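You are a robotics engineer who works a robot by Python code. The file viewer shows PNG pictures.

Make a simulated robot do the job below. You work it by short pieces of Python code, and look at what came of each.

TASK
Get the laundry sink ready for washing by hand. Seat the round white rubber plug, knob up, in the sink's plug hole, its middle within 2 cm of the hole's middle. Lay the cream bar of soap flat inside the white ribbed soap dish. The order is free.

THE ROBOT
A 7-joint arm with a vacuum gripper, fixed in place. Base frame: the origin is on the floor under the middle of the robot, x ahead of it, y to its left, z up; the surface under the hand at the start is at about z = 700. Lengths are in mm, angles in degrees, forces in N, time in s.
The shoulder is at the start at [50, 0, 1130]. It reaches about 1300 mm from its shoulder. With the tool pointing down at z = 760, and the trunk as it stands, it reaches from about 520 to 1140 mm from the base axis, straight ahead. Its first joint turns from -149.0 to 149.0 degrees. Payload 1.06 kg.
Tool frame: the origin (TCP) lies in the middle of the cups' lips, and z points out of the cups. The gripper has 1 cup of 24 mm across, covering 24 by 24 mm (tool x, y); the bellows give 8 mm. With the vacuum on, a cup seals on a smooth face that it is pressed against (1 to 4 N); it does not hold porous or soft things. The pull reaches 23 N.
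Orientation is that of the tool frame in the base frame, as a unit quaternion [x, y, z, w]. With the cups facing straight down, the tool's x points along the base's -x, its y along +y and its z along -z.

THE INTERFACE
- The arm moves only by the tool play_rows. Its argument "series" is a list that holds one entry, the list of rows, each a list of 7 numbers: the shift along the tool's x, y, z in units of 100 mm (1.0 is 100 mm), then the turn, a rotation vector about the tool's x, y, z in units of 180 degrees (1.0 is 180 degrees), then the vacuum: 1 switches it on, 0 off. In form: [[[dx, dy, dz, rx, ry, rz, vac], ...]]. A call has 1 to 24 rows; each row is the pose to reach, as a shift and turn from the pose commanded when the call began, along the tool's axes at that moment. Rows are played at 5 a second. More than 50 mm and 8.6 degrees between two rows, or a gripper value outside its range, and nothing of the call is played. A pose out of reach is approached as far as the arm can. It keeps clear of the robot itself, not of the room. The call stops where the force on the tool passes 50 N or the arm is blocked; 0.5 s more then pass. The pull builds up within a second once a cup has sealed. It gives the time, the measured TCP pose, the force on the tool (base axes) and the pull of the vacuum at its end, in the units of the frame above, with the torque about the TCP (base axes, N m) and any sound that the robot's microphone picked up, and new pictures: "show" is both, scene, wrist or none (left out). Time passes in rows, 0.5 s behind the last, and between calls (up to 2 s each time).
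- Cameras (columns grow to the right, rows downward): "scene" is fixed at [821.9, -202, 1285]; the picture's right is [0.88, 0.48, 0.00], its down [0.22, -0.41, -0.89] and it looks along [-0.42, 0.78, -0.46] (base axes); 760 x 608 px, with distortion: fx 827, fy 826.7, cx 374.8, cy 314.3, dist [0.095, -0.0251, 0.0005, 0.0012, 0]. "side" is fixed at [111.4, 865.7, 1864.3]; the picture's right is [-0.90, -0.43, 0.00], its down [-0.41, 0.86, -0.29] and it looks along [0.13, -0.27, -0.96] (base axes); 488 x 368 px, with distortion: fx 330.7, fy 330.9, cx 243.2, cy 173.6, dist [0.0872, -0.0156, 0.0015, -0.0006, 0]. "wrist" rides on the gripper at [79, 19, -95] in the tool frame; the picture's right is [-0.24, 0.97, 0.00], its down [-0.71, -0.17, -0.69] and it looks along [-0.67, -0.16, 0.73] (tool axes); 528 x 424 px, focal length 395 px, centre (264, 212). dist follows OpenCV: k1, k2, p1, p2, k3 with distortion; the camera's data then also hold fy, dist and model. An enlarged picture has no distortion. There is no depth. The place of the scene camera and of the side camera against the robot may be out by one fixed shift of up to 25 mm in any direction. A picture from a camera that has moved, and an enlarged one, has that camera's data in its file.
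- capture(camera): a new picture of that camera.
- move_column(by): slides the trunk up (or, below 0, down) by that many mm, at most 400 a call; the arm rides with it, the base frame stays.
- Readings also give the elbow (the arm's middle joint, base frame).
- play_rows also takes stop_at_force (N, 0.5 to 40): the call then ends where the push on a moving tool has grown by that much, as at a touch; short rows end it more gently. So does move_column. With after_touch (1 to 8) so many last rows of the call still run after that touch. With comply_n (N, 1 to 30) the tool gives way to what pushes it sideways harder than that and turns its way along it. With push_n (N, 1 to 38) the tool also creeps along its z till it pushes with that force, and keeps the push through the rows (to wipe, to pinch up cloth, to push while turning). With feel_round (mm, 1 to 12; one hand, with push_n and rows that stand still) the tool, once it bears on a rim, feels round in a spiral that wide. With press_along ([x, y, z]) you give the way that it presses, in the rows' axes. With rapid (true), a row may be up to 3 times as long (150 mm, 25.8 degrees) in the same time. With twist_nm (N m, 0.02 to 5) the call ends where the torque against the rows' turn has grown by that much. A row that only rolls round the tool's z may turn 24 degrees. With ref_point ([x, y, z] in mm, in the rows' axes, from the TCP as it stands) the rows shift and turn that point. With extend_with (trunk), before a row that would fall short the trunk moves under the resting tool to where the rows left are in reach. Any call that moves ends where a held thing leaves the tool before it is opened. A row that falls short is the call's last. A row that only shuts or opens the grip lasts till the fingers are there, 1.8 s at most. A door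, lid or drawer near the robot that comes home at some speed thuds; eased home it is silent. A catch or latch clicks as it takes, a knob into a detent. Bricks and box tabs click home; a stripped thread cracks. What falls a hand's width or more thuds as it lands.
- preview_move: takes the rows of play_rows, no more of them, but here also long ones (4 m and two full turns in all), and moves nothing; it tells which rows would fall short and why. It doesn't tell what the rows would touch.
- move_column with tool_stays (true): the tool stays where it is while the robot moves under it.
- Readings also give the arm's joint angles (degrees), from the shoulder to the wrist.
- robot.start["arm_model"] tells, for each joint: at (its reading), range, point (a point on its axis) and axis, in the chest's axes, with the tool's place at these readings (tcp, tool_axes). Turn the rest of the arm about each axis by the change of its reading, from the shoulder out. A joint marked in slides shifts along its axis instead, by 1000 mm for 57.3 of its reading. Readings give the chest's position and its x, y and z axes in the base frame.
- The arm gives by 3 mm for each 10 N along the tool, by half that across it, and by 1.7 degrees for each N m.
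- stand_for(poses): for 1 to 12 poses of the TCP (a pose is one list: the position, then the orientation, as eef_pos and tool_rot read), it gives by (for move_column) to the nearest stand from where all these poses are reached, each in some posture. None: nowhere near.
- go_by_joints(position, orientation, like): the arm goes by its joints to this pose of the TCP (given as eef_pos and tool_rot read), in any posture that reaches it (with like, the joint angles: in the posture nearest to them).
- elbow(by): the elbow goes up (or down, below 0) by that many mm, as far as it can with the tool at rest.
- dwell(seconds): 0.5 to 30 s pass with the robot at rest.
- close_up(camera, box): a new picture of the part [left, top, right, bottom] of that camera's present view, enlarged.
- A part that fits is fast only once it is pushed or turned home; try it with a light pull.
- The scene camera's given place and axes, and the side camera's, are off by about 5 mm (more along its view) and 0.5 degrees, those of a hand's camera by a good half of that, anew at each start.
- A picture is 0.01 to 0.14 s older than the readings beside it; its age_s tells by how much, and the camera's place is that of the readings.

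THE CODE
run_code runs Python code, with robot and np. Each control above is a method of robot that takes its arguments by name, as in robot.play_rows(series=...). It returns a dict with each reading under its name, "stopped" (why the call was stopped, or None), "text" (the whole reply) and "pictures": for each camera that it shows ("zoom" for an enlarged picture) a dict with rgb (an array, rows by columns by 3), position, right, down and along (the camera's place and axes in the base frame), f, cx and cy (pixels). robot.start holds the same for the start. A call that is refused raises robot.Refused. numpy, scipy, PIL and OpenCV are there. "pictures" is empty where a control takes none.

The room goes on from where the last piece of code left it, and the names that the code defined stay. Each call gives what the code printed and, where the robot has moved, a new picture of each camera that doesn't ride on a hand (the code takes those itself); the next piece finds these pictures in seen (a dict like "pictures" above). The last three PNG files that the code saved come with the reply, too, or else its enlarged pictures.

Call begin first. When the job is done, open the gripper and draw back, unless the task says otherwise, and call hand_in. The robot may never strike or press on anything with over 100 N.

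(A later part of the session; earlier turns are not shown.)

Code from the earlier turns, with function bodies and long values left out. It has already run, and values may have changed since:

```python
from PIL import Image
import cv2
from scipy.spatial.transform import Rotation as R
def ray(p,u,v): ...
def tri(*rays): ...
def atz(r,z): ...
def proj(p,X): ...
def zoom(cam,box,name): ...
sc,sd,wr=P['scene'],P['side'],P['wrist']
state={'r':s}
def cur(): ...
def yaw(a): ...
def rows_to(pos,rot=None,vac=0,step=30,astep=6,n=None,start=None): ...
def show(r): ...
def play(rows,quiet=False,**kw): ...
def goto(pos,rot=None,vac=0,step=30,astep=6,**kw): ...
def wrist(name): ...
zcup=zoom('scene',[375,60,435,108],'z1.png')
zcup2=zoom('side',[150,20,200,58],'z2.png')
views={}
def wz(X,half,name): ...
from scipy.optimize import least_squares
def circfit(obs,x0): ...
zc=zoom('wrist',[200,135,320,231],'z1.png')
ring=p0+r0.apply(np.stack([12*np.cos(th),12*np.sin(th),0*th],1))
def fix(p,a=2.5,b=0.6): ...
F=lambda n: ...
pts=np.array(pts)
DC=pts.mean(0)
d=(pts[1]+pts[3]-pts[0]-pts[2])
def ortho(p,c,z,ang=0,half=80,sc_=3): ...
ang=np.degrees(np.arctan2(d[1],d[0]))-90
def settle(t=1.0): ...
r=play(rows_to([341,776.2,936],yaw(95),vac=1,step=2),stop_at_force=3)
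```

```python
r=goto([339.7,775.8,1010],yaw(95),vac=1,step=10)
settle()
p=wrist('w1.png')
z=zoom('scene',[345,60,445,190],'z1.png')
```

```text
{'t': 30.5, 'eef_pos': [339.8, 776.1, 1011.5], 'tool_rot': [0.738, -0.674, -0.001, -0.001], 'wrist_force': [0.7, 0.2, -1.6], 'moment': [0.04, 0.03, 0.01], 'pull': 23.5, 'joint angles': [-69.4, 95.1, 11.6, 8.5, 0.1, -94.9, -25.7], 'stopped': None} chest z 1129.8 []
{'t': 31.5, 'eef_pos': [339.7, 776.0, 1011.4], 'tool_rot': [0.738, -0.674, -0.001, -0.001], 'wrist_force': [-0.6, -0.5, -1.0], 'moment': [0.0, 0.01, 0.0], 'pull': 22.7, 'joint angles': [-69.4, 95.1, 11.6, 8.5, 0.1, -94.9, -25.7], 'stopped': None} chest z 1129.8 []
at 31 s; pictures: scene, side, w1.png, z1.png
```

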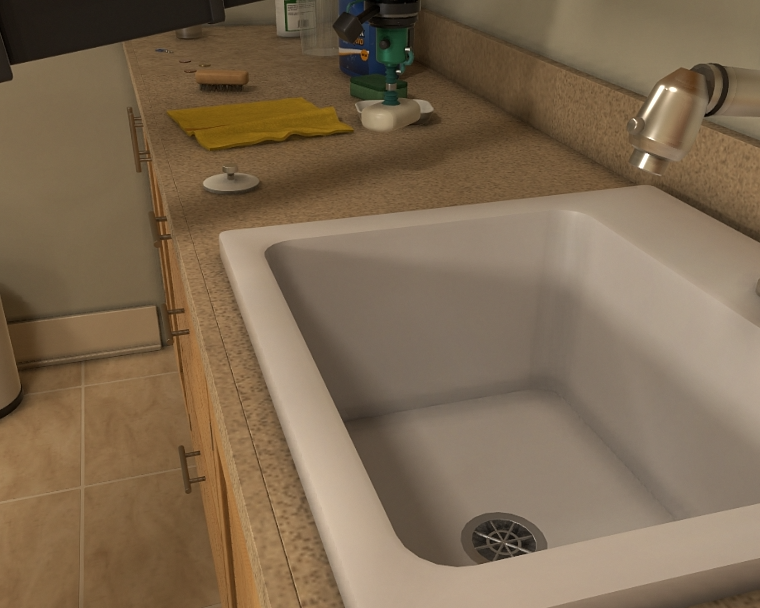

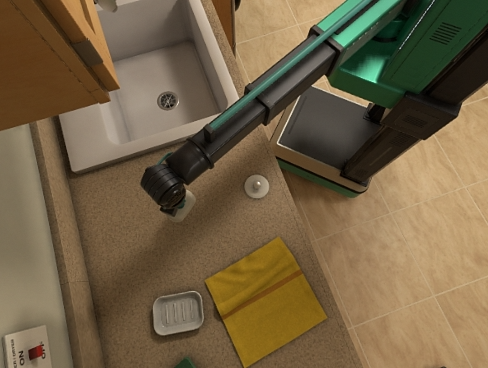

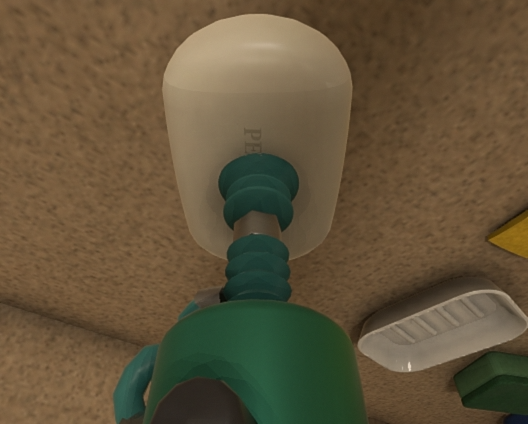

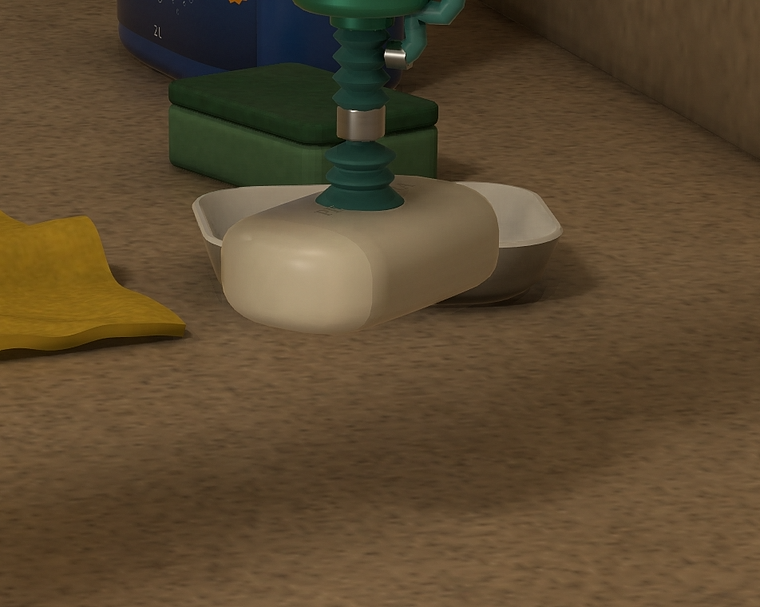

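```python
r=goto([227.3,1016.4,1010],yaw(47.9),vac=1,step=15,astep=4)
settle(0.6)
r=goto([227.3,1016.4,982],yaw(47.9),vac=1,step=7)
settle(0.6)
p=wrist('w1.png')
z=zoom('scene',[345,55,445,135],'z1.png')
z=zoom('side',[138,280,218,340],'z2.png')
```

```text
{'t': 35.5, 'eef_pos': [230.0, 1018.1, 1008.9], 'tool_rot': [-0.405, 0.914, 0.002, -0.001], 'wrist_force': [0.0, 0.3, 0.1], 'moment': [0.05, 0.0, 0.03], 'pull': 22.2, 'joint angles': [-79.9, 94.0, 17.3, 14.5, 0.1, -93.9, 32.2], 'stopped': None} chest z 1129.8 []
{'t': 36.1, 'eef_pos': [229.6, 1018.2, 1009.4], 'tool_rot': [-0.405, 0.914, 0.002, -0.001], 'wrist_force': [0.1, -0.5, -1.7], 'moment': [0.02, 0.0, 0.02], 'pull': 23.0, 'joint angles': [-80.0, 94.0, 17.3, 14.5, 0.2, -93.9, 32.1], 'stopped': None} chest z 1129.8 []
{'t': 37.1, 'eef_pos': [228.6, 1014.5, 982.2], 'tool_rot': [-0.405, 0.914, 0.002, -0.001], 'wrist_force': [0.8, -0.1, -0.7], 'moment': [0.0, -0.01, 0.01], 'pull': 22.5, 'joint angles': [-80.0, 92.6, 17.2, 14.4, 0.1, -92.4, 32.2], 'stopped': None} chest z 1129.8 []
{'t': 37.7, 'eef_pos': [228.4, 1014.5, 982.6], 'tool_rot': [-0.405, 0.914, 0.002, -0.001], 'wrist_force': [-0.2, -0.6, -1.2], 'moment': [0.02, 0.01, 0.01], 'pull': 23.3, 'joint angles': [-80.1, 92.6, 17.2, 14.4, 0.1, -92.4, 32.2], 'stopped': None} chest z 1129.8 []
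at 38 s; pictures: scene, side, w1.png, z1.png, z2.png
```

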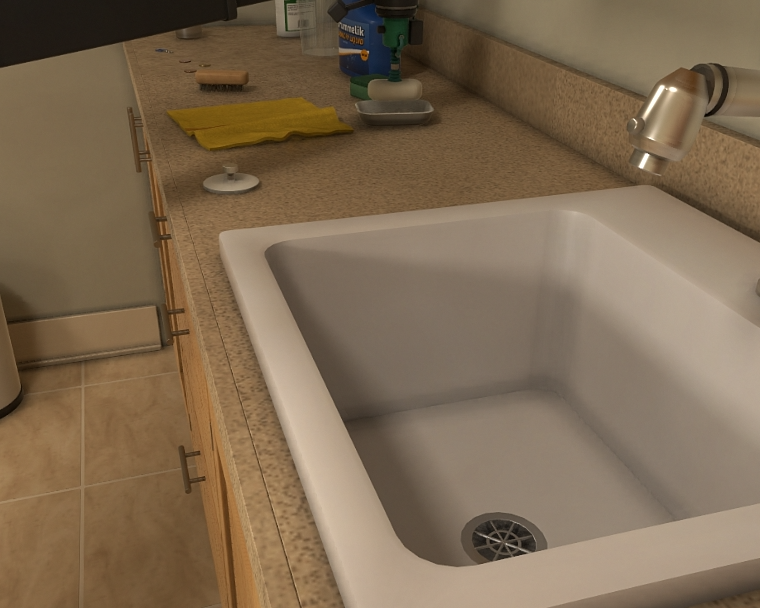

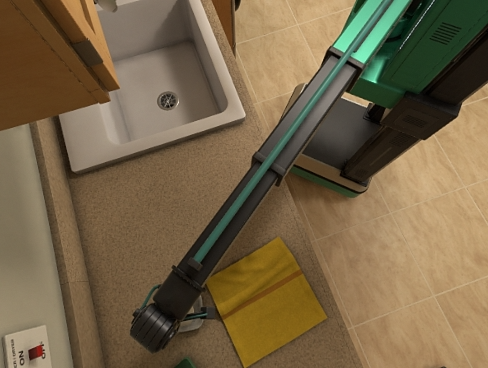

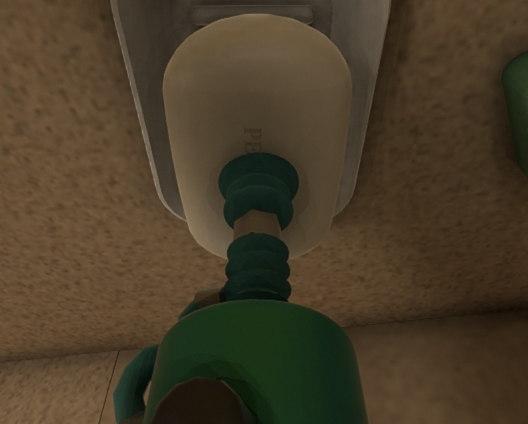

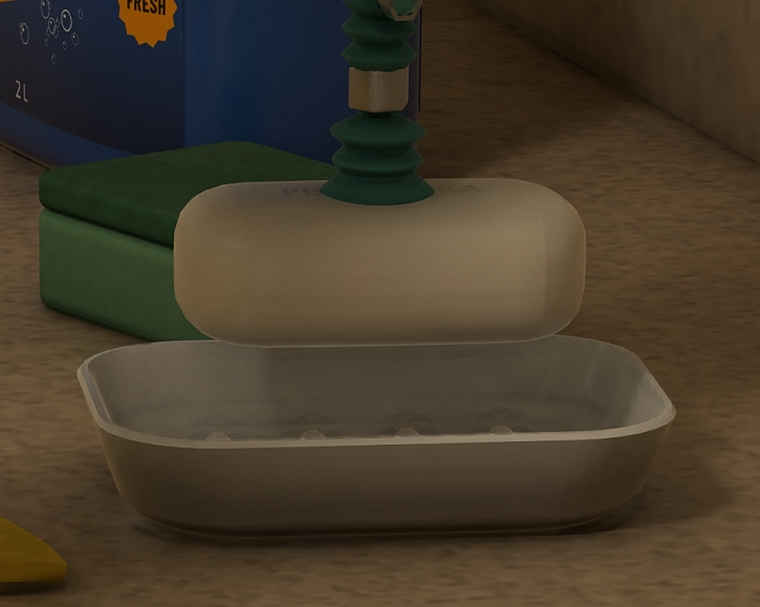

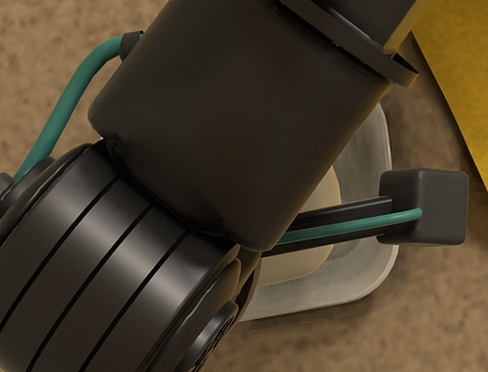

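```python
r=play(rows_to([227.6,1015.8,945],yaw(47.9),vac=1,step=2),stop_at_force=3)
settle(1)
p=wrist('w1.png')
z=zoom('scene',[345,65,445,145],'z1.png')
```

```text
{'t': 41.3, 'eef_pos': [226.2, 1014.8, 956.2], 'tool_rot': [-0.406, 0.914, -0.003, 0.001], 'wrist_force': [0.7, -1.1, 0.8], 'moment': [-0.01, -0.02, 0.02], 'pull': 22.6, 'joint angles': [-80.2, 91.1, 17.2, 14.4, -0.2, -91.4, 32.3], 'stopped': "stopped in row 16: the force on the tool changed by as much as was asked; the commanded pose now lies on the row's line, as far along as the tool got"} chest z 1129.8 []
{'t': 42.3, 'eef_pos': [226.5, 1014.9, 957.1], 'tool_rot': [-0.406, 0.914, -0.003, 0.001], 'wrist_force': [0.7, 0.6, 0.5], 'moment': [0.06, 0.0, 0.02], 'pull': 22.2, 'joint angles': [-80.2, 91.1, 17.2, 14.4, -0.2, -91.4, 32.3], 'stopped': None} chest z 1129.8 []
at 42 s; pictures: scene, side, w1.png, z1.png
```

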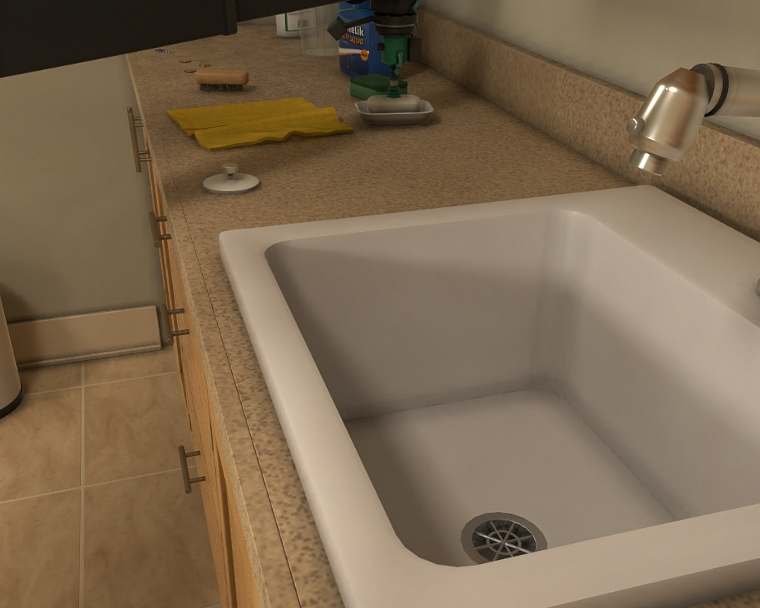

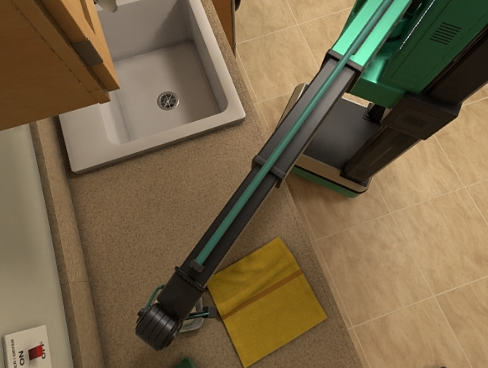

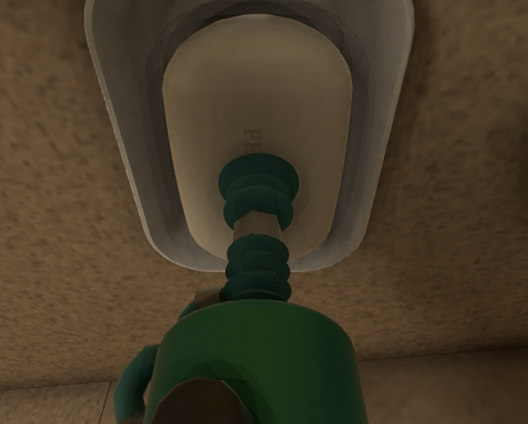

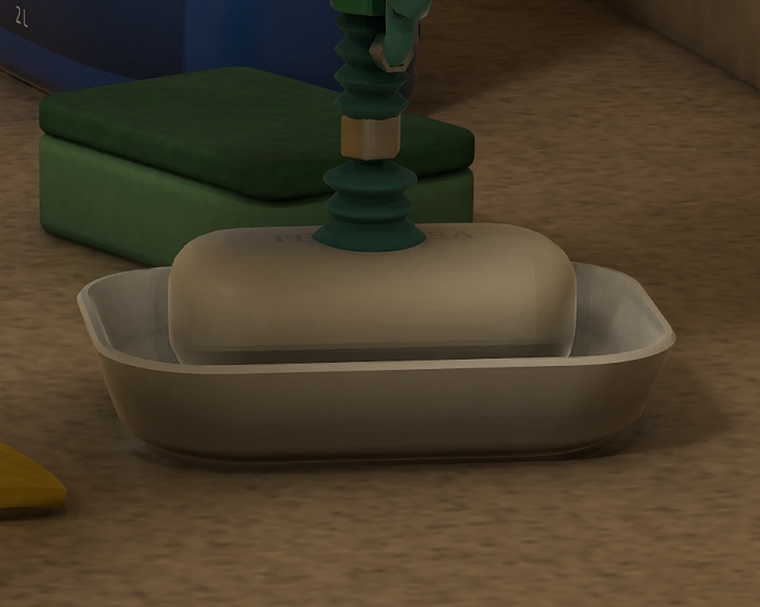

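```python
r=play([[0,0,0,0,0,0,0]]*5)
p0,_=cur()
r=goto([p0[0],p0[1],975],yaw(47.9),vac=0,step=4)
r=goto([205,1000,1045],yaw(47.9),vac=0,step=15)
settle(0.6)
p=wrist('w1.png')
z=zoom('scene',[345,65,445,145],'z1.png')
```

```text
{'t': 44.0, 'eef_pos': [226.5, 1015.1, 956.9], 'tool_rot': [-0.406, 0.914, -0.003, 0.001], 'wrist_force': [0.2, 0.5, 0.2], 'moment': [-0.01, -0.01, 0.0], 'pull': 0.1, 'joint angles': [-80.2, 91.1, 17.2, 14.4, -0.2, -91.4, 32.3], 'stopped': None} chest z 1129.8 []
{'t': 45.2, 'eef_pos': [226.8, 1014.7, 975.2], 'tool_rot': [-0.406, 0.914, 0.002, -0.001], 'wrist_force': [0.6, 0.0, -0.3], 'moment': [0.0, -0.02, -0.02], 'pull': 0.2, 'joint angles': [-80.1, 92.1, 17.1, 14.4, 0.1, -92.0, 32.2], 'stopped': None} chest z 1129.8 []
{'t': 46.6, 'eef_pos': [205.6, 1000.7, 1044.2], 'tool_rot': [-0.406, 0.914, -0.002, 0.001], 'wrist_force': [-0.4, 0.1, 0.0], 'moment': [0.0, 0.01, 0.0], 'pull': 0.1, 'joint angles': [-81.2, 96.1, 16.8, 14.1, -0.2, -96.3, 33.3], 'stopped': None} chest z 1129.8 []
{'t': 47.2, 'eef_pos': [205.9, 1000.7, 1044.2], 'tool_rot': [-0.406, 0.914, -0.003, 0.001], 'wrist_force': [0.2, -0.4, 0.5], 'moment': [0.0, 0.0, -0.06], 'pull': 0.2, 'joint angles': [-81.2, 96.1, 16.8, 14.1, -0.2, -96.3, 33.3], 'stopped': None} chest z 1129.8 []
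at 47 s; pictures: scene, side, w1.png, z1.png
```

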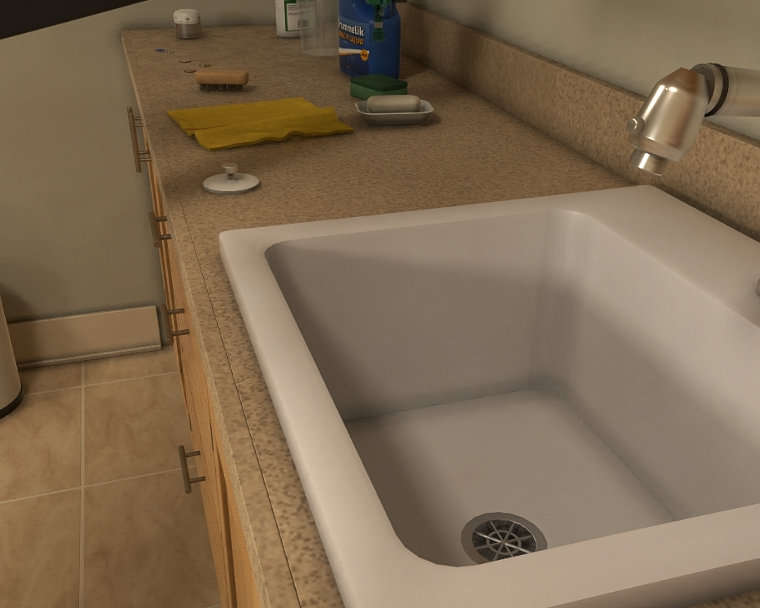

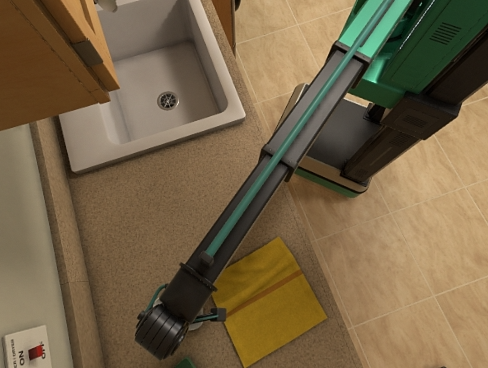

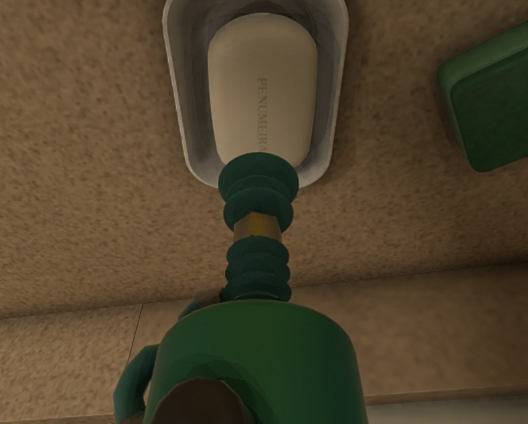

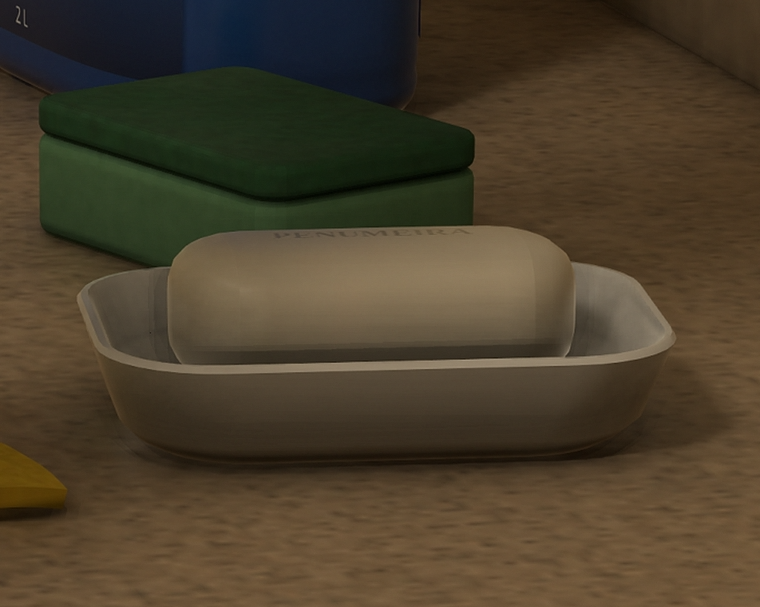

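```python
r=goto([240,660,1045],yaw(48),step=30)
r=robot.move_column(by=85,tool_stays=True);state['r']=r;show(r)
r=goto([560,360,1045],yaw(48),step=30)
settle(0.6)
DR=np.array([650,405,700.])
p=wrist('w1.png');views['wa']=p
z=wz(DR,60,'h0.png')
```

```text
{'t': 50.1, 'eef_pos': [238.6, 661.1, 1044.1], 'tool_rot': [-0.406, 0.914, 0.004, 0.001], 'wrist_force': [0.0, 0.2, -0.2], 'moment': [-0.01, 0.0, 0.01], 'pull': 0.1, 'joint angles': [-74.0, 98.9, 7.3, 4.9, 0.2, -98.6, 26.1], 'stopped': None} chest z 1129.8 []
{'t': 51.9, 'eef_pos': [239.3, 661.0, 1044.3], 'tool_rot': [-0.406, 0.914, 0.003, 0.001], 'wrist_force': [-0.2, -1.1, 0.3], 'moment': [0.04, 0.0, 0.0], 'pull': 0.0, 'joint angles': [-74.0, 92.0, 7.1, 4.7, 0.2, -91.7, 26.1], 'stopped': None} chest z 1214.0 []
{'t': 55.3, 'eef_pos': [558.6, 357.3, 1045.4], 'tool_rot': [-0.406, 0.914, 0.0, 0.0], 'wrist_force': [-0.4, 0.9, 0.1], 'moment': [-0.01, -0.03, 0.01], 'pull': 0.1, 'joint angles': [-35.2, 92.3, 5.2, 3.0, 0.0, -92.4, -12.7], 'stopped': None} chest z 1213.8 []
{'t': 55.9, 'eef_pos': [558.7, 357.4, 1045.1], 'tool_rot': [-0.406, 0.914, 0.0, 0.0], 'wrist_force': [0.1, -0.4, 0.3], 'moment': [-0.02, 0.02, 0.0], 'pull': 0.0, 'joint angles': [-35.3, 92.3, 5.2, 3.0, -0.1, -92.3, -12.6], 'stopped': None} chest z 1213.8 []
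at 56 s; pictures: scene, side, w1.png, h0.png
```

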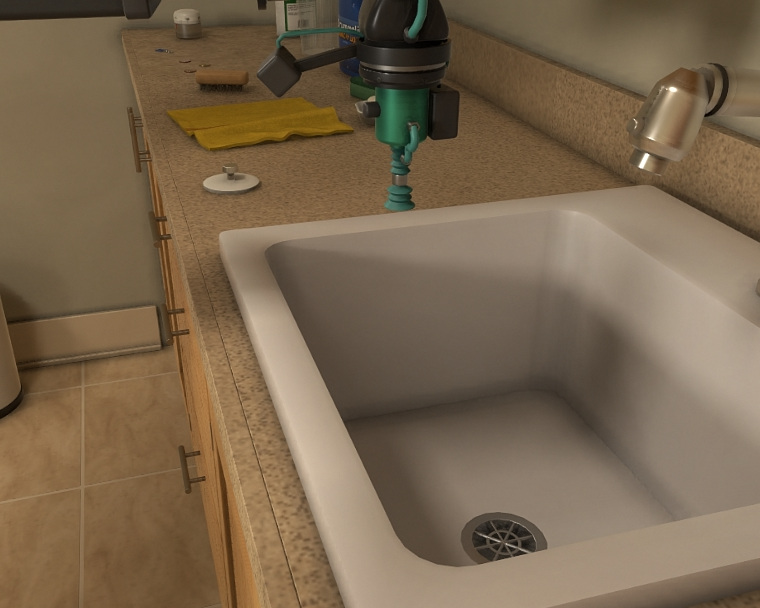

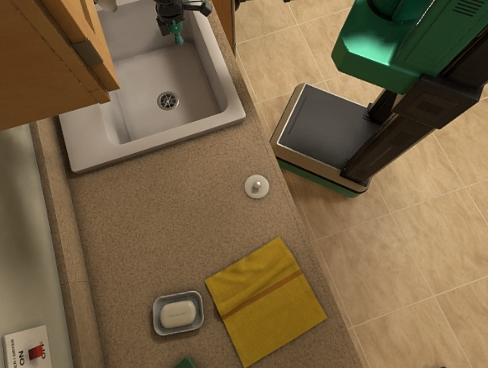

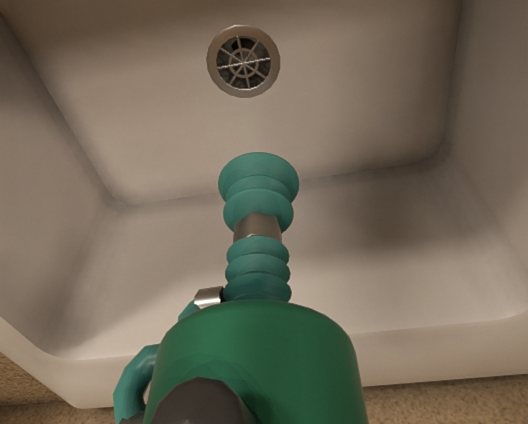

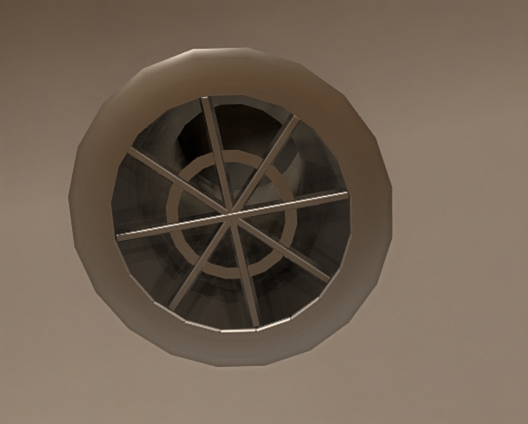

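```python
zs=zoom('scene',[369,176,429,224],'z1.png')
zd=zoom('side',[150,10,210,56],'z2.png')
r=goto([600,400,940],yaw(48),step=15)
settle(0.6)
z=wz(DR,70,'h1.png')
print(state['r']['elbow'])
```

```text
{'t': 58.1, 'eef_pos': [599.7, 401.1, 940.2], 'tool_rot': [-0.406, 0.914, -0.001, -0.001], 'wrist_force': [-0.5, 0.3, 1.2], 'moment': [0.0, -0.02, 0.01], 'pull': 0.1, 'joint angles': [-36.1, 83.3, 7.0, 4.8, -0.1, -83.4, -11.7], 'stopped': None} chest z 1213.9 []
{'t': 58.7, 'eef_pos': [600.3, 401.3, 939.5], 'tool_rot': [-0.406, 0.914, 0.0, 0.0], 'wrist_force': [-0.6, 1.5, -0.4], 'moment': [-0.02, 0.02, 0.02], 'pull': 0.0, 'joint angles': [-36.1, 83.4, 7.0, 4.8, -0.1, -83.4, -11.7], 'stopped': None} chest z 1213.8 []
[521.2, 342.6, 1145.2]
at 59 s; pictures: scene, side, z1.png, z2.png, h1.png
```

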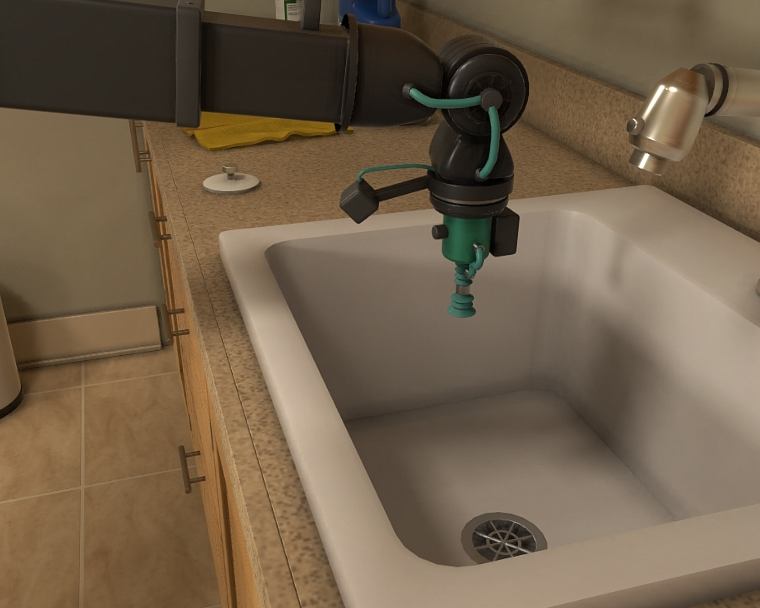

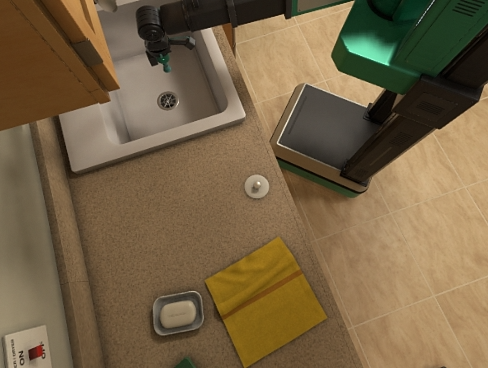

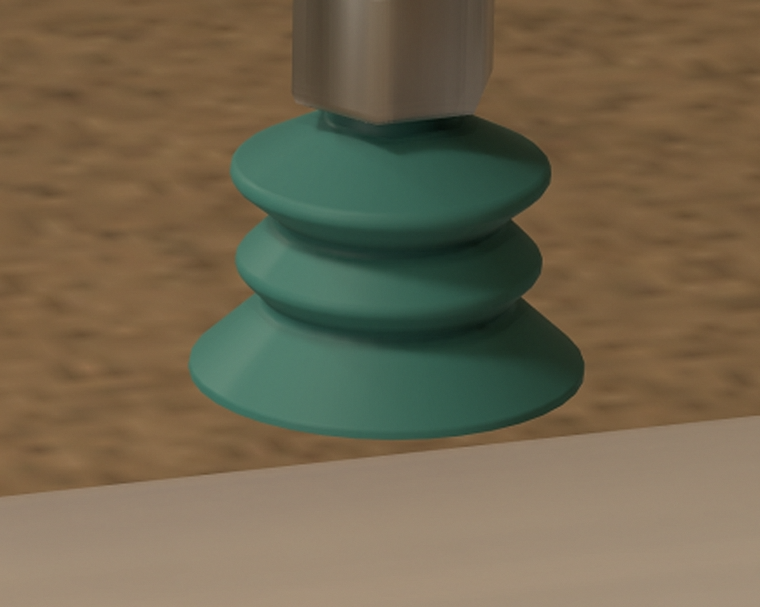

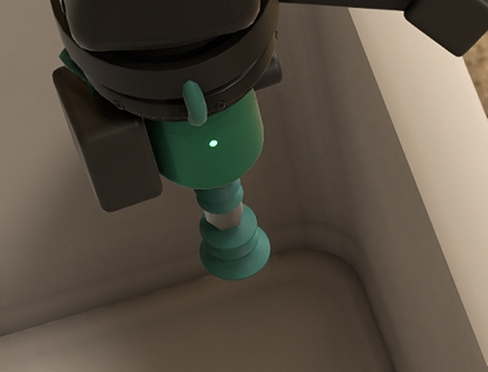

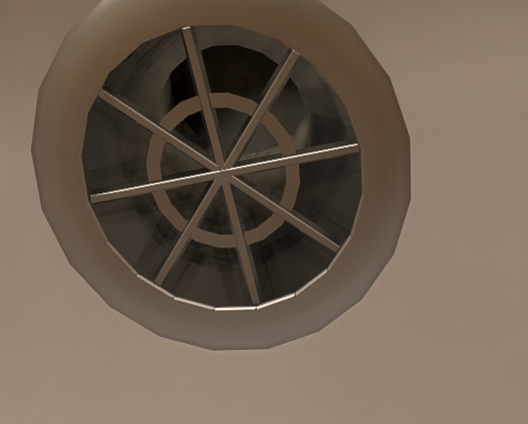

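```python
def adj(p,x):
    q=dict(p);Rr=R.from_rotvec(x[3:],degrees=True);q['position']=np.array(p['position'])+x[:3]
    for k in('right','down','along'):q[k]=Rr.apply(p[k])
    return q
def fitcam(obs):
    def f(x):
        o=[]
        for p,uv,X in obs:
            a,d=ray(adj(p,x),*uv);o+=list(np.cross(np.array(X)-a,d))
        return o+list(x[:3]/20)+list(x[3:]/0.5)
    r=least_squares(f,np.zeros(6));print(r.x,np.round(r.fun,1));return r.x
xs=fitcam([(zcup,(397,405),(533.9,418.7,1118.8)),(zs,(387,365),(558.7,357.4,1045.1)),(sc,(461.5,312),(600.3,401.3,939.5)),(sc,(393.7,96.3),(226.5,1014.9,957.1)),(sc,(345+381*90/760,110+274*90/760-(607*90/760-80)/2*0),(340.4,777.5,952.9))][:4]+[(sc,(229.9,165.5),(186.6,626,941))])
xd=fitcam([(zcup2,(208,226),(533.9,418.7,1118.8)),(zd,(235,252),(558.7,357.4,1045.1)),(sd,(257,187),(186.6,626,918)),(sd,(178,313),(228,1016,930)),(sd,(184,209),(341,776,932))])
SC,SD=adj(sc,xs),adj(sd,xd)
print('drain',tri(ray(F('h0.png'),231,213),ray(F('h1.png'),223,170),ray(fix(wr,2.3),271,52),ray(SC,504,541),ray(SD,168,101)))
print('drain wrist+scene',tri(ray(F('h0.png'),231,213),ray(F('h1.png'),223,170),ray(SC,504,541)))
for z in (700,705): print(circfit([(F('h0.png'),[(69,200),(392,205),(225,48),(240,366)]),(F('h1.png'),[(32,150),(410,160),(235,350)]),(SC,[(461,541),(547,542),(498,512.5)])],[650,400,z,40]))
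print('corner',tri(ray(SC,220,233),ray(SD,246,119)),tri(ray(SC,651,185),ray(SD,73,170)))
print('spout',tri(ray(SC,645,168),ray(adj(zc if False else sd,xd),111,10)))
for z in (925,932):
    print('inner front rim',[atz(ray(SC,*q),z) for q in [(268,260),(300,345),(350,440),(395,535)]])
    print('outer front rim',[atz(ray(SC,*q),z) for q in [(220,240),(285,430),(345,595)]])
zar=zoom('scene',[150,0,540,312],'z1.png')
zar2=zoom('side',[120,0,300,136],'z2.png')
```

```text
[ 7.2 -1.2 -8.1  0.1 -0.8 -0.7] [-0.8 -0.1  0.9  0.2 -0.1 -0.5  0.1 -0.4 -0.7 -0.6 -0.3  0.1  1.1  0.9
  0.2  0.4 -0.1 -0.4  0.2 -1.6 -1.4]
[ -3.6   5.3 -10.2  -0.2  -0.4  -0.1] [ 0.1  0.3 -0.2  0.8 -0.4  0.7 -0.2  2.3 -0.6 -0.  -0.2 -0.  -0.7 -1.8
  0.  -0.2  0.3 -0.5 -0.5 -0.9 -0.1]
drain (array([656.3, 401.5, 699.6]), [2.6, 2.1, 5.8, 4.5, 4.7])
drain wrist+scene (array([656.7, 401. , 699.5]), [2.7, 1.9, 4.4])
(array([657.4, 401.4, 699.6,  41.8]), np.float64(3.6753008958240514))
(array([657.4, 401.4, 699.6,  41.8]), np.float64(3.6753008983129902))
corner (array([303.2, 449. , 936.4]), [0.4, 0.4]) (array([677.1, 808.9, 944.7]), [0.2, 0.2])
spout (array([ 738.6,  384.4, 1097.9]), [4.2, 4.2])
inner front rim [array([372.6, 436.9, 925. ]), array([494.7, 305.3, 925. ]), array([596.8, 209.7, 925. ]), array([666.7, 140.6, 925. ])]
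outer front rim [array([298.1, 455. , 925. ]), array([550.3, 197.7, 925. ]), array([663.1,  86.1, 925. ])]
inner front rim [array([381.6, 424.2, 932. ]), array([501.4, 295.1, 932. ]), array([601.5, 201.5, 932. ]), array([669.9, 133.8, 932. ])]
outer front rim [array([308.7, 441.9, 932. ]), array([555.8, 189.8, 932. ]), array([666.4,  80.3, 932. ])]
at 59 s; pictures: z1.png, z2.png
```

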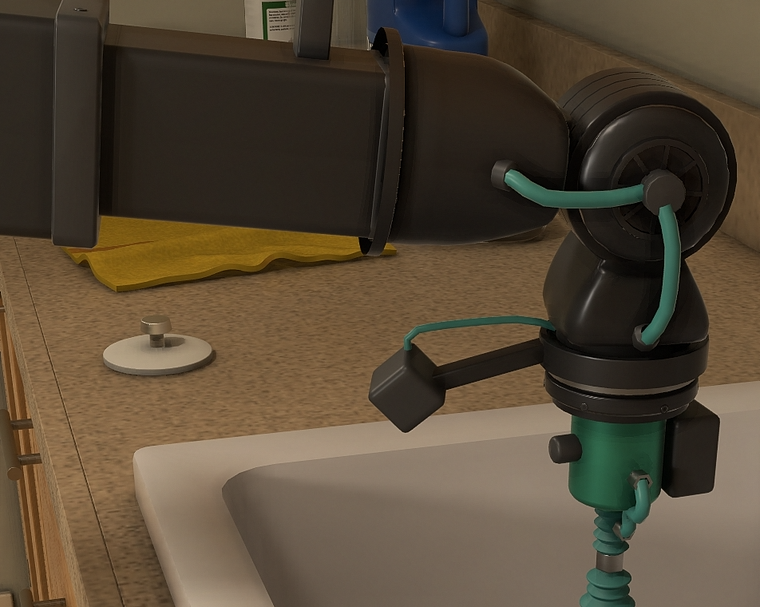

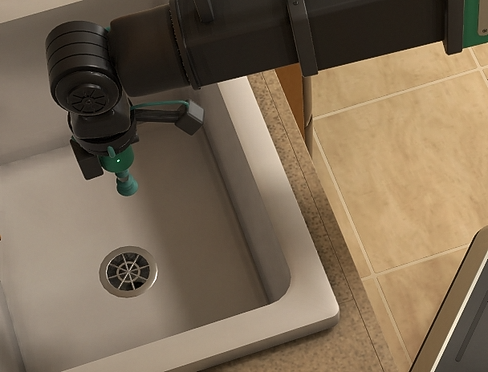

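```python
DR=np.array([656,401,700.])
r=goto([615,385,830],yaw(48),step=12)
settle(0.6)
z=wz(DR,110,'h2.png')
r=goto([645,365,815],yaw(95),step=12,astep=5)
settle(0.6)
z=wz(DR,110,'h3.png')
```

```text
{'t': 61.1, 'eef_pos': [615.3, 384.1, 828.4], 'tool_rot': [-0.404, 0.915, 0.0, 0.0], 'wrist_force': [-0.1, 0.6, 0.2], 'moment': [0.03, 0.01, 0.02], 'pull': 0.1, 'joint angles': [-34.3, 74.4, 7.6, 5.5, 0.0, -74.5, -13.6], 'stopped': None} chest z 1213.9 []
{'t': 61.7, 'eef_pos': [615.2, 384.3, 828.5], 'tool_rot': [-0.406, 0.914, 0.0, 0.001], 'wrist_force': [0.0, -0.9, 0.1], 'moment': [-0.01, -0.05, 0.01], 'pull': 0.1, 'joint angles': [-34.3, 74.5, 7.6, 5.5, -0.1, -74.5, -13.5], 'stopped': None} chest z 1213.8 []
{'t': 64.0, 'eef_pos': [644.4, 365.0, 816.9], 'tool_rot': [0.738, -0.675, 0.001, 0.003], 'wrist_force': [-0.1, -0.1, -0.4], 'moment': [-0.02, -0.01, 0.02], 'pull': 0.1, 'joint angles': [-31.6, 73.8, 8.1, 6.1, -0.1, -74.0, -63.6], 'stopped': None} chest z 1213.9 []
{'t': 64.6, 'eef_pos': [644.2, 365.0, 817.0], 'tool_rot': [0.737, -0.676, 0.001, 0.003], 'wrist_force': [-0.4, -0.7, -0.1], 'moment': [0.03, 0.01, 0.0], 'pull': 0.0, 'joint angles': [-31.6, 73.8, 8.1, 6.1, -0.1, -74.0, -63.4], 'stopped': None} chest z 1213.8 []
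at 65 s; pictures: scene, side, h2.png, h3.png
```

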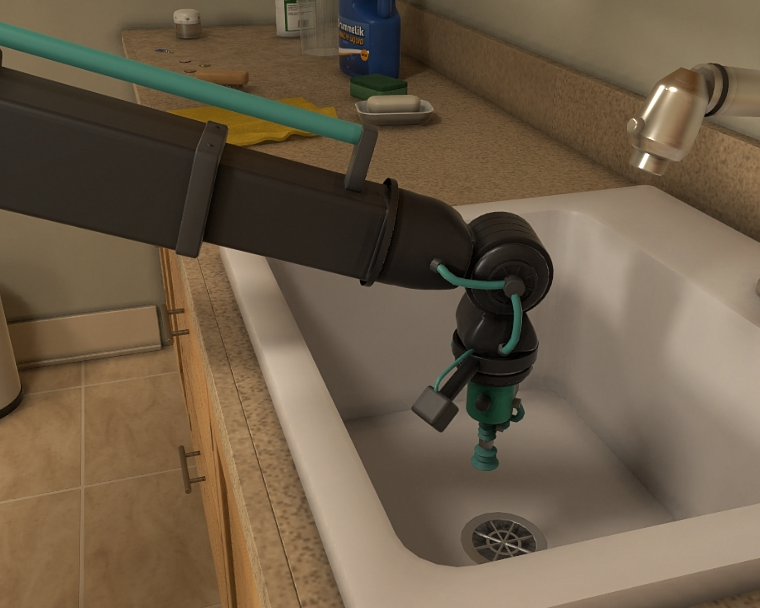

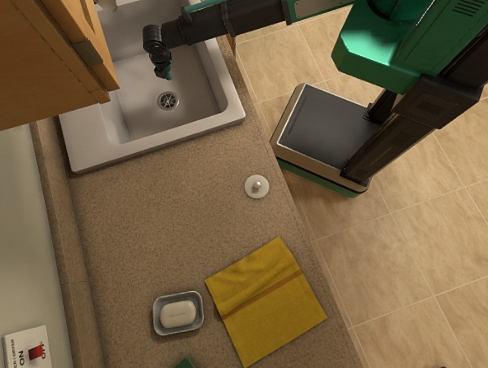

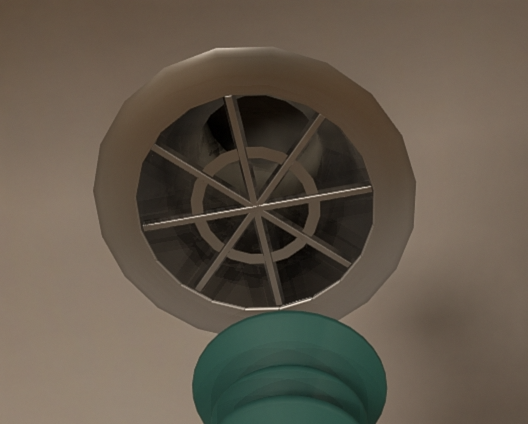

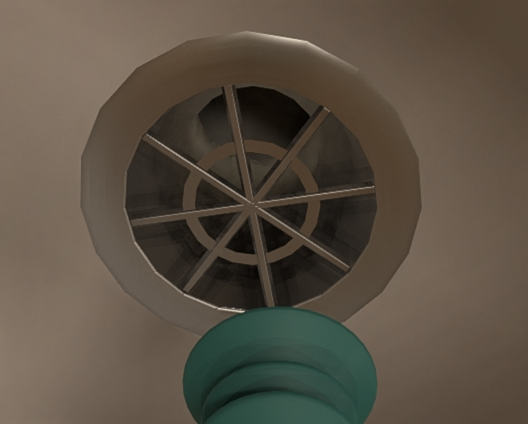

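```python
views['w_start']=wr
def wadj(p,x):
    B=np.stack([p['right'],p['down'],p['along']],1);q=dict(p)
    q['position']=np.array(p['position'])+B@x[:3];B2=B@R.from_rotvec(x[3:6],degrees=True).as_matrix()
    q['right'],q['down'],q['along']=B2.T;return q
tracks={'knob':[('p0.png',286,256),('p1.png',214,246),('p2.png',211,215)],
'P':[('s0.png',258,139),('s1.png',166,208)],'A':[('s0.png',268,289),('s1.png',328,227)],
'r1':[('d0.png',297,55),('d1.png',187,68)],'r2':[('d0.png',357,150),('d1.png',308,63)],'r3':[('d0.png',167,147),('d1.png',206,215)],'r4':[('d0.png',232,223),('d1.png',307,211)],
'drain':[('h0.png',231,213),('h1.png',223,170),('h2.png',256,207),('h3.png',253,204),('w_start',271,52)]}
def f(x):
    o=[]
    for n,t in tracks.items():
        rs=[ray(wadj(views[a],x),u,v) for a,u,v in t];X,_=tri(*rs)
        for a,d in rs:o+=list(np.cross(X-a,d))
        if n in 'PA': o.append((X[2]-947)/1.5)
    uv=proj(wadj(zc,x),ring);o+=list(((uv.min(0)[0]+uv.max(0)[0])/2-258,))/np.array([5.]);o.append((uv.min(0)[1]-84)/10)
    return np.array(o+list(x[:3]/3)+list(x[3:]/0.3))
xw=least_squares(f,np.zeros(6)).x;print(np.round(xw,2).tolist())
for n,t in tracks.items(): print(n,tri(*[ray(wadj(views[a],xw),u,v) for a,u,v in t]))
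W=lambda n:wadj(views[n],xw)
print('flange',circfit([(W('h0.png'),[(69,200),(392,205),(225,48),(240,366)]),(W('h1.png'),[(32,150),(410,160),(235,350)]),(W('h2.png'),[(93,190),(415,185),(245,47)]),(W('h3.png'),[(80,200),(421,200),(250,31)])],[650,400,700,40]))
print('plug',circfit([(W('p0.png'),[(99,190),(463,185),(280,362),(283,13)]),(W('p1.png'),[(44,172),(384,172),(214,16),(160,317)]),(W('p2.png'),[(40,146),(384,146),(211,302)])],[178,622,930,37]))
r=goto([600,385,830],yaw(60),step=15)
r=goto([580,380,1030],yaw(51),step=25)
r=goto([206,641,1030],yaw(51),step=30)
settle(0.6)
```

```text
Traceback (most recent call last):
  File "code19", line 18, in <module>
    xw=least_squares(f,np.zeros(6)).x;print(np.round(xw,2).tolist())
       ~~~~~~~~~~~~~^^^^^^^^^^^^^^^
  File "code19", line 16, in f
    uv=proj(wadj(zc,x),ring);o+=list(((uv.min(0)[0]+uv.max(0)[0])/2-258,))/np.array([5.]);o.append((uv.min(0)[1]-84)/10)
                                                                                          ^^^^^^^^
AttributeError: 'numpy.ndarray' object has no attribute 'append'
at 65 s; pictures: none, as the robot has not moved
```

```python
def f(x):
    o=[]
    for n,t in tracks.items():
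        rs=[ray(wadj(views[a],x),u,v) for a,u,v in t];X,_=tri(*rs)
        for a,d in rs:o+=list(np.cross(X-a,d))
        if n in ('P','A'): o.append((X[2]-947)/1.5)
    uv=proj(wadj(zc,x),ring);o.append(((uv.min(0)[0]+uv.max(0)[0])/2-258)/5);o.append((uv.min(0)[1]-84)/10)
    return np.array(o+list(x[:3]/3)+list(x[3:]/0.3))
xw=least_squares(f,np.zeros(6)).x;print(np.round(xw,2).tolist())
for n,t in tracks.items(): print(n,tri(*[ray(wadj(views[a],xw),u,v) for a,u,v in t]))
W=lambda n:wadj(views[n],xw)
print('flange',circfit([(W('h0.png'),[(69,200),(392,205),(225,48),(240,366)]),(W('h1.png'),[(32,150),(410,160),(235,350)]),(W('h2.png'),[(93,190),(415,185),(245,47)]),(W('h3.png'),[(80,200),(421,200),(250,31)])],[650,400,700,40]))
print('plug',circfit([(W('p0.png'),[(99,190),(463,185),(280,362),(283,13)]),(W('p1.png'),[(44,172),(384,172),(214,16),(160,317)]),(W('p2.png'),[(40,146),(384,146),(211,302)])],[178,622,930,37]))
r=goto([600,385,830],yaw(60),step=15)
r=goto([580,380,1030],yaw(51),step=25)
r=goto([206,641,1030],yaw(51),step=30)
settle(0.6)
```

```text
[2.37, -0.1, 1.64, -0.48, 0.03, 0.1]
knob (array([186.6, 625.8, 942.9]), [0.7, 0.7, 0.8])
P (array([337.8, 755.2, 946.2]), [0.1, 0.1])
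A (array([344.3, 797.9, 946.5]), [0.6, 0.6])
r1 (array([214. , 979.4, 920.3]), [0.1, 0.1])
r2 (array([ 188.6, 1016.4,  922.1]), [0.1, 0.1])
r3 (array([ 266.5, 1015.4,  920.7]), [0.3, 0.3])
r4 (array([ 241.7, 1052.6,  920.3]), [0.1, 0.1])
drain (array([657. , 402.4, 698.4]), [0.7, 1.2, 0.3, 0.7, 1.2])
flange (array([657.3, 402. , 701.3,  41.8]), np.float64(1.1715955534075846))
plug (array([186.6, 625.4, 920.6,  36.3]), np.float64(0.7423607225070583))
{'t': 66.2, 'eef_pos': [598.9, 385.2, 830.8], 'tool_rot': [-0.501, 0.866, 0.003, -0.001], 'wrist_force': [-0.4, 0.6, 0.6], 'moment': [-0.01, 0.04, 0.03], 'pull': 0.0, 'joint angles': [-35.0, 74.3, 7.2, 5.2, 0.3, -74.4, -25.2], 'stopped': None} chest z 1213.8 []
{'t': 68.6, 'eef_pos': [580.0, 382.6, 1030.9], 'tool_rot': [-0.434, 0.901, -0.002, -0.001], 'wrist_force': [0.4, -0.3, -1.1], 'moment': [0.02, 0.04, -0.01], 'pull': 0.0, 'joint angles': [-35.8, 90.9, 5.9, 4.1, -0.3, -91.0, -15.6], 'stopped': None} chest z 1213.8 []
{'t': 72.2, 'eef_pos': [206.4, 640.4, 1027.6], 'tool_rot': [-0.431, 0.902, -0.001, 0.001], 'wrist_force': [0.9, -0.3, 0.6], 'moment': [0.0, 0.02, -0.02], 'pull': 0.1, 'joint angles': [-76.3, 90.7, 6.0, 4.3, -0.2, -90.8, 25.3], 'stopped': None} chest z 1213.8 []
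{'t': 72.8, 'eef_pos': [206.7, 640.3, 1027.5], 'tool_rot': [-0.431, 0.902, 0.0, 0.001], 'wrist_force': [-1.0, 0.1, -0.3], 'moment': [-0.01, 0.01, 0.0], 'pull': 0.1, 'joint angles': [-76.2, 90.7, 6.0, 4.3, 0.0, -90.7, 25.3], 'stopped': None} chest z 1213.8 []
at 73 s; pictures: scene, side
```

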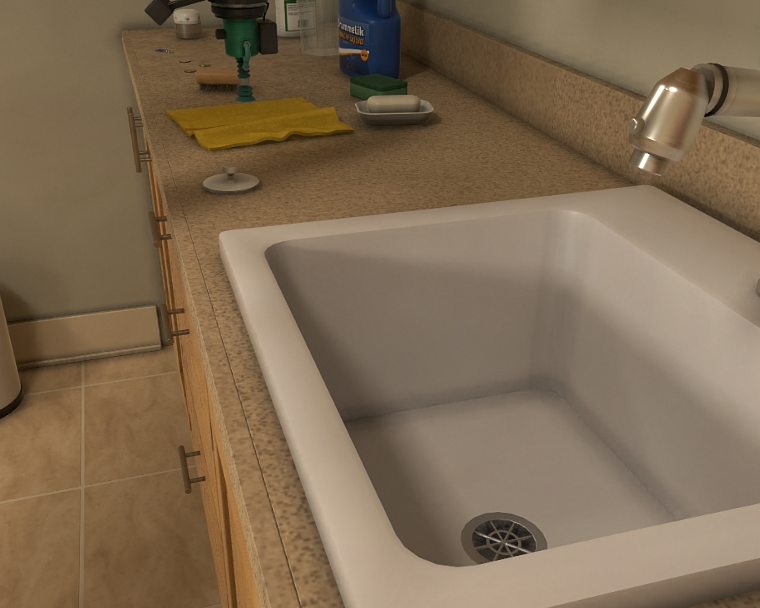

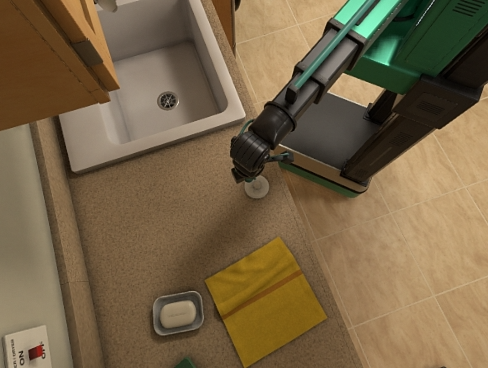

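```python
PC=np.array([186.6,625.6,0]);DR=np.array([657.2,402.1,701.3])
def U(a): return np.array([np.cos(np.radians(a)),np.sin(np.radians(a)),0])
def lean(a,t): return R.from_rotvec(np.cross([0,0,1],U(a))*t,degrees=True)*yaw(a+13.5)
RP=lean(37.5,7);Z=np.array([0,0,1.])
def rel():
    p,r_=cur();d=p-PC;print('radial %.1f tang %.1f z %.1f'%(d@U(37.5),d@U(127.5),p[2]),'tool z',np.round(r_.apply([0,0,1]),3).tolist())
r=goto(PC+30*U(37.5)+955*Z,RP,step=12);settle(0.6);rel()
r=goto(PC+28*U(37.5)+932*Z,RP,step=3,stop_at_force=3);settle(0.6);rel()
p=wrist('w1.png')
z=zoom('scene',[195,140,275,204],'z1.png')
```

```text
{'t': 74.6, 'eef_pos': [209.9, 645.1, 956.1], 'tool_rot': [-0.427, 0.902, -0.011, -0.058], 'wrist_force': [-0.2, 0.1, -0.6], 'moment': [0.0, -0.01, -0.01], 'pull': 0.0, 'joint angles': [-74.8, 84.5, 6.7, 5.1, 4.1, -89.9, 23.9], 'stopped': None} chest z 1213.9 []
{'t': 75.2, 'eef_pos': [210.0, 644.9, 956.0], 'tool_rot': [-0.428, 0.902, -0.012, -0.058], 'wrist_force': [0.4, 0.1, 0.2], 'moment': [0.03, -0.01, -0.03], 'pull': 0.1, 'joint angles': [-74.8, 84.5, 6.7, 5.1, 4.1, -89.9, 23.9], 'stopped': None} chest z 1213.8 []
radial 30.3 tang 1.1 z 956.0 tool z [-0.094, -0.071, -0.993]
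{'t': 77.3, 'eef_pos': [209.5, 642.2, 932.1], 'tool_rot': [-0.428, 0.902, -0.014, -0.062], 'wrist_force': [0.6, 0.5, 0.1], 'moment': [-0.01, 0.0, 0.0], 'pull': 0.1, 'joint angles': [-74.7, 82.4, 6.7, 5.1, 4.5, -88.2, 23.6], 'stopped': None} chest z 1213.8 []
{'t': 77.9, 'eef_pos': [209.6, 642.1, 932.3], 'tool_rot': [-0.428, 0.902, -0.014, -0.062], 'wrist_force': [0.1, -0.7, 0.0], 'moment': [0.04, 0.01, -0.01], 'pull': 0.0, 'joint angles': [-74.7, 82.5, 6.7, 5.1, 4.5, -88.2, 23.6], 'stopped': None} chest z 1213.8 []
radial 28.3 tang -0.9 z 932.3 tool z [-0.1, -0.078, -0.992]
at 78 s; pictures: scene, side, w1.png, z1.png
```

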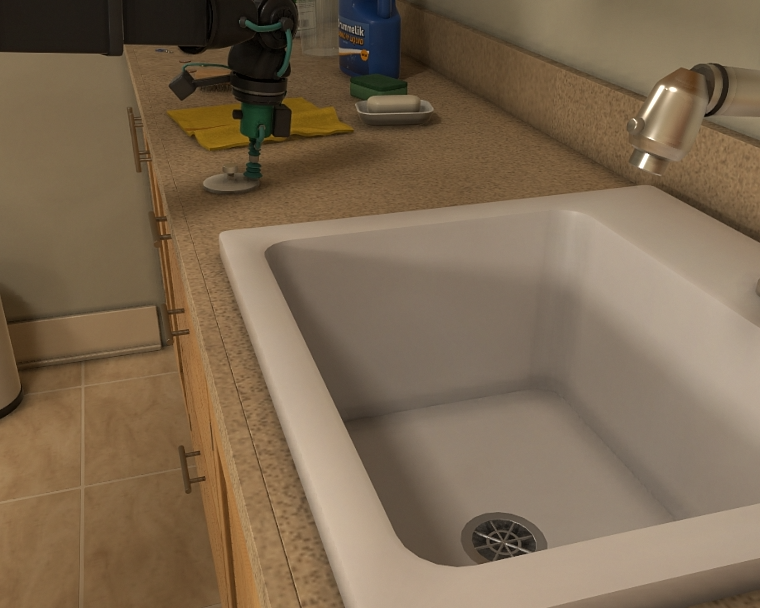

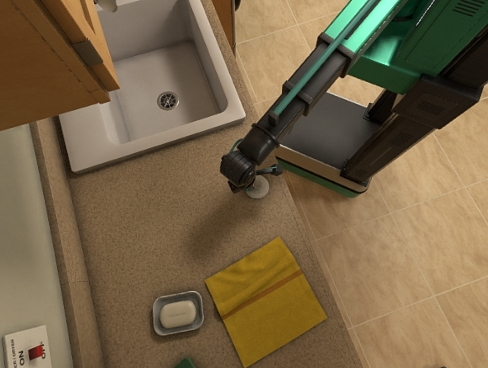

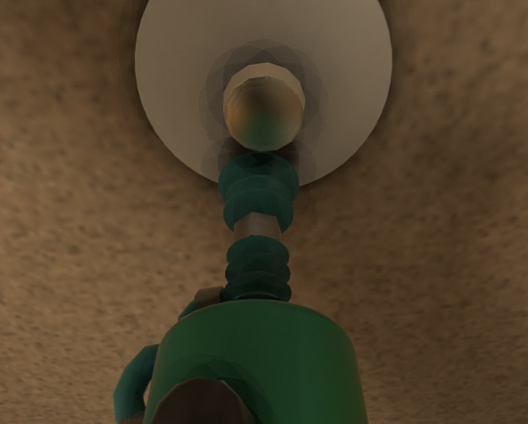

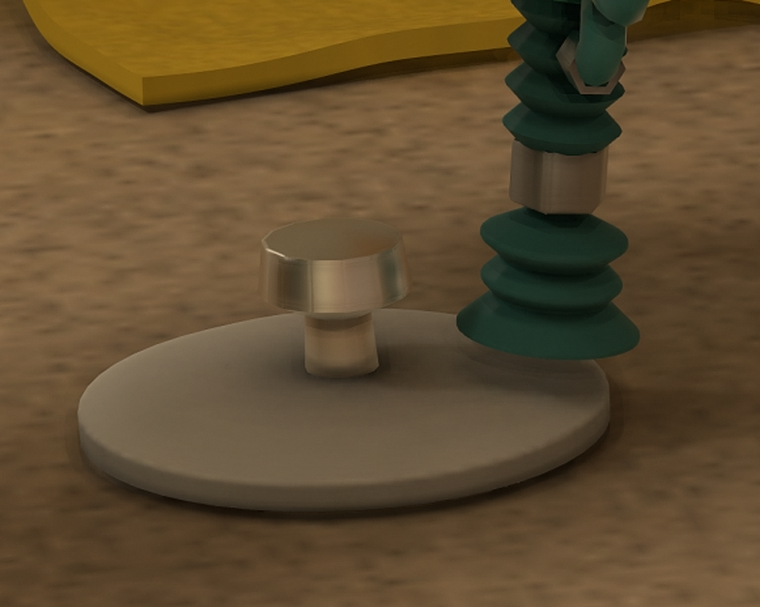

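```python
r=goto(PC+23*U(37.5)+927.5*Z,RP,step=1.5,stop_at_force=3);settle(0.6);rel()
p=wrist('w1.png')
z=zoom('scene',[195,140,275,204],'z1.png')
```

```text
{'t': 79.3, 'eef_pos': [204.6, 639.9, 926.3], 'tool_rot': [-0.431, 0.9, -0.014, -0.058], 'wrist_force': [-0.3, -0.7, -0.3], 'moment': [-0.02, 0.01, -0.01], 'pull': 0.1, 'joint angles': [-75.2, 82.0, 6.6, 5.0, 4.1, -87.5, 23.5], 'stopped': None} chest z 1213.8 []
{'t': 79.9, 'eef_pos': [204.6, 639.9, 926.4], 'tool_rot': [-0.431, 0.9, -0.014, -0.058], 'wrist_force': [0.2, -0.5, -0.1], 'moment': [-0.01, 0.01, 0.01], 'pull': 0.0, 'joint angles': [-75.2, 82.0, 6.6, 5.0, 4.1, -87.5, 23.5], 'stopped': None} chest z 1213.8 []
radial 23.0 tang 0.4 z 926.4 tool z [-0.092, -0.075, -0.993]
at 80 s; pictures: scene, side, w1.png, z1.png
```

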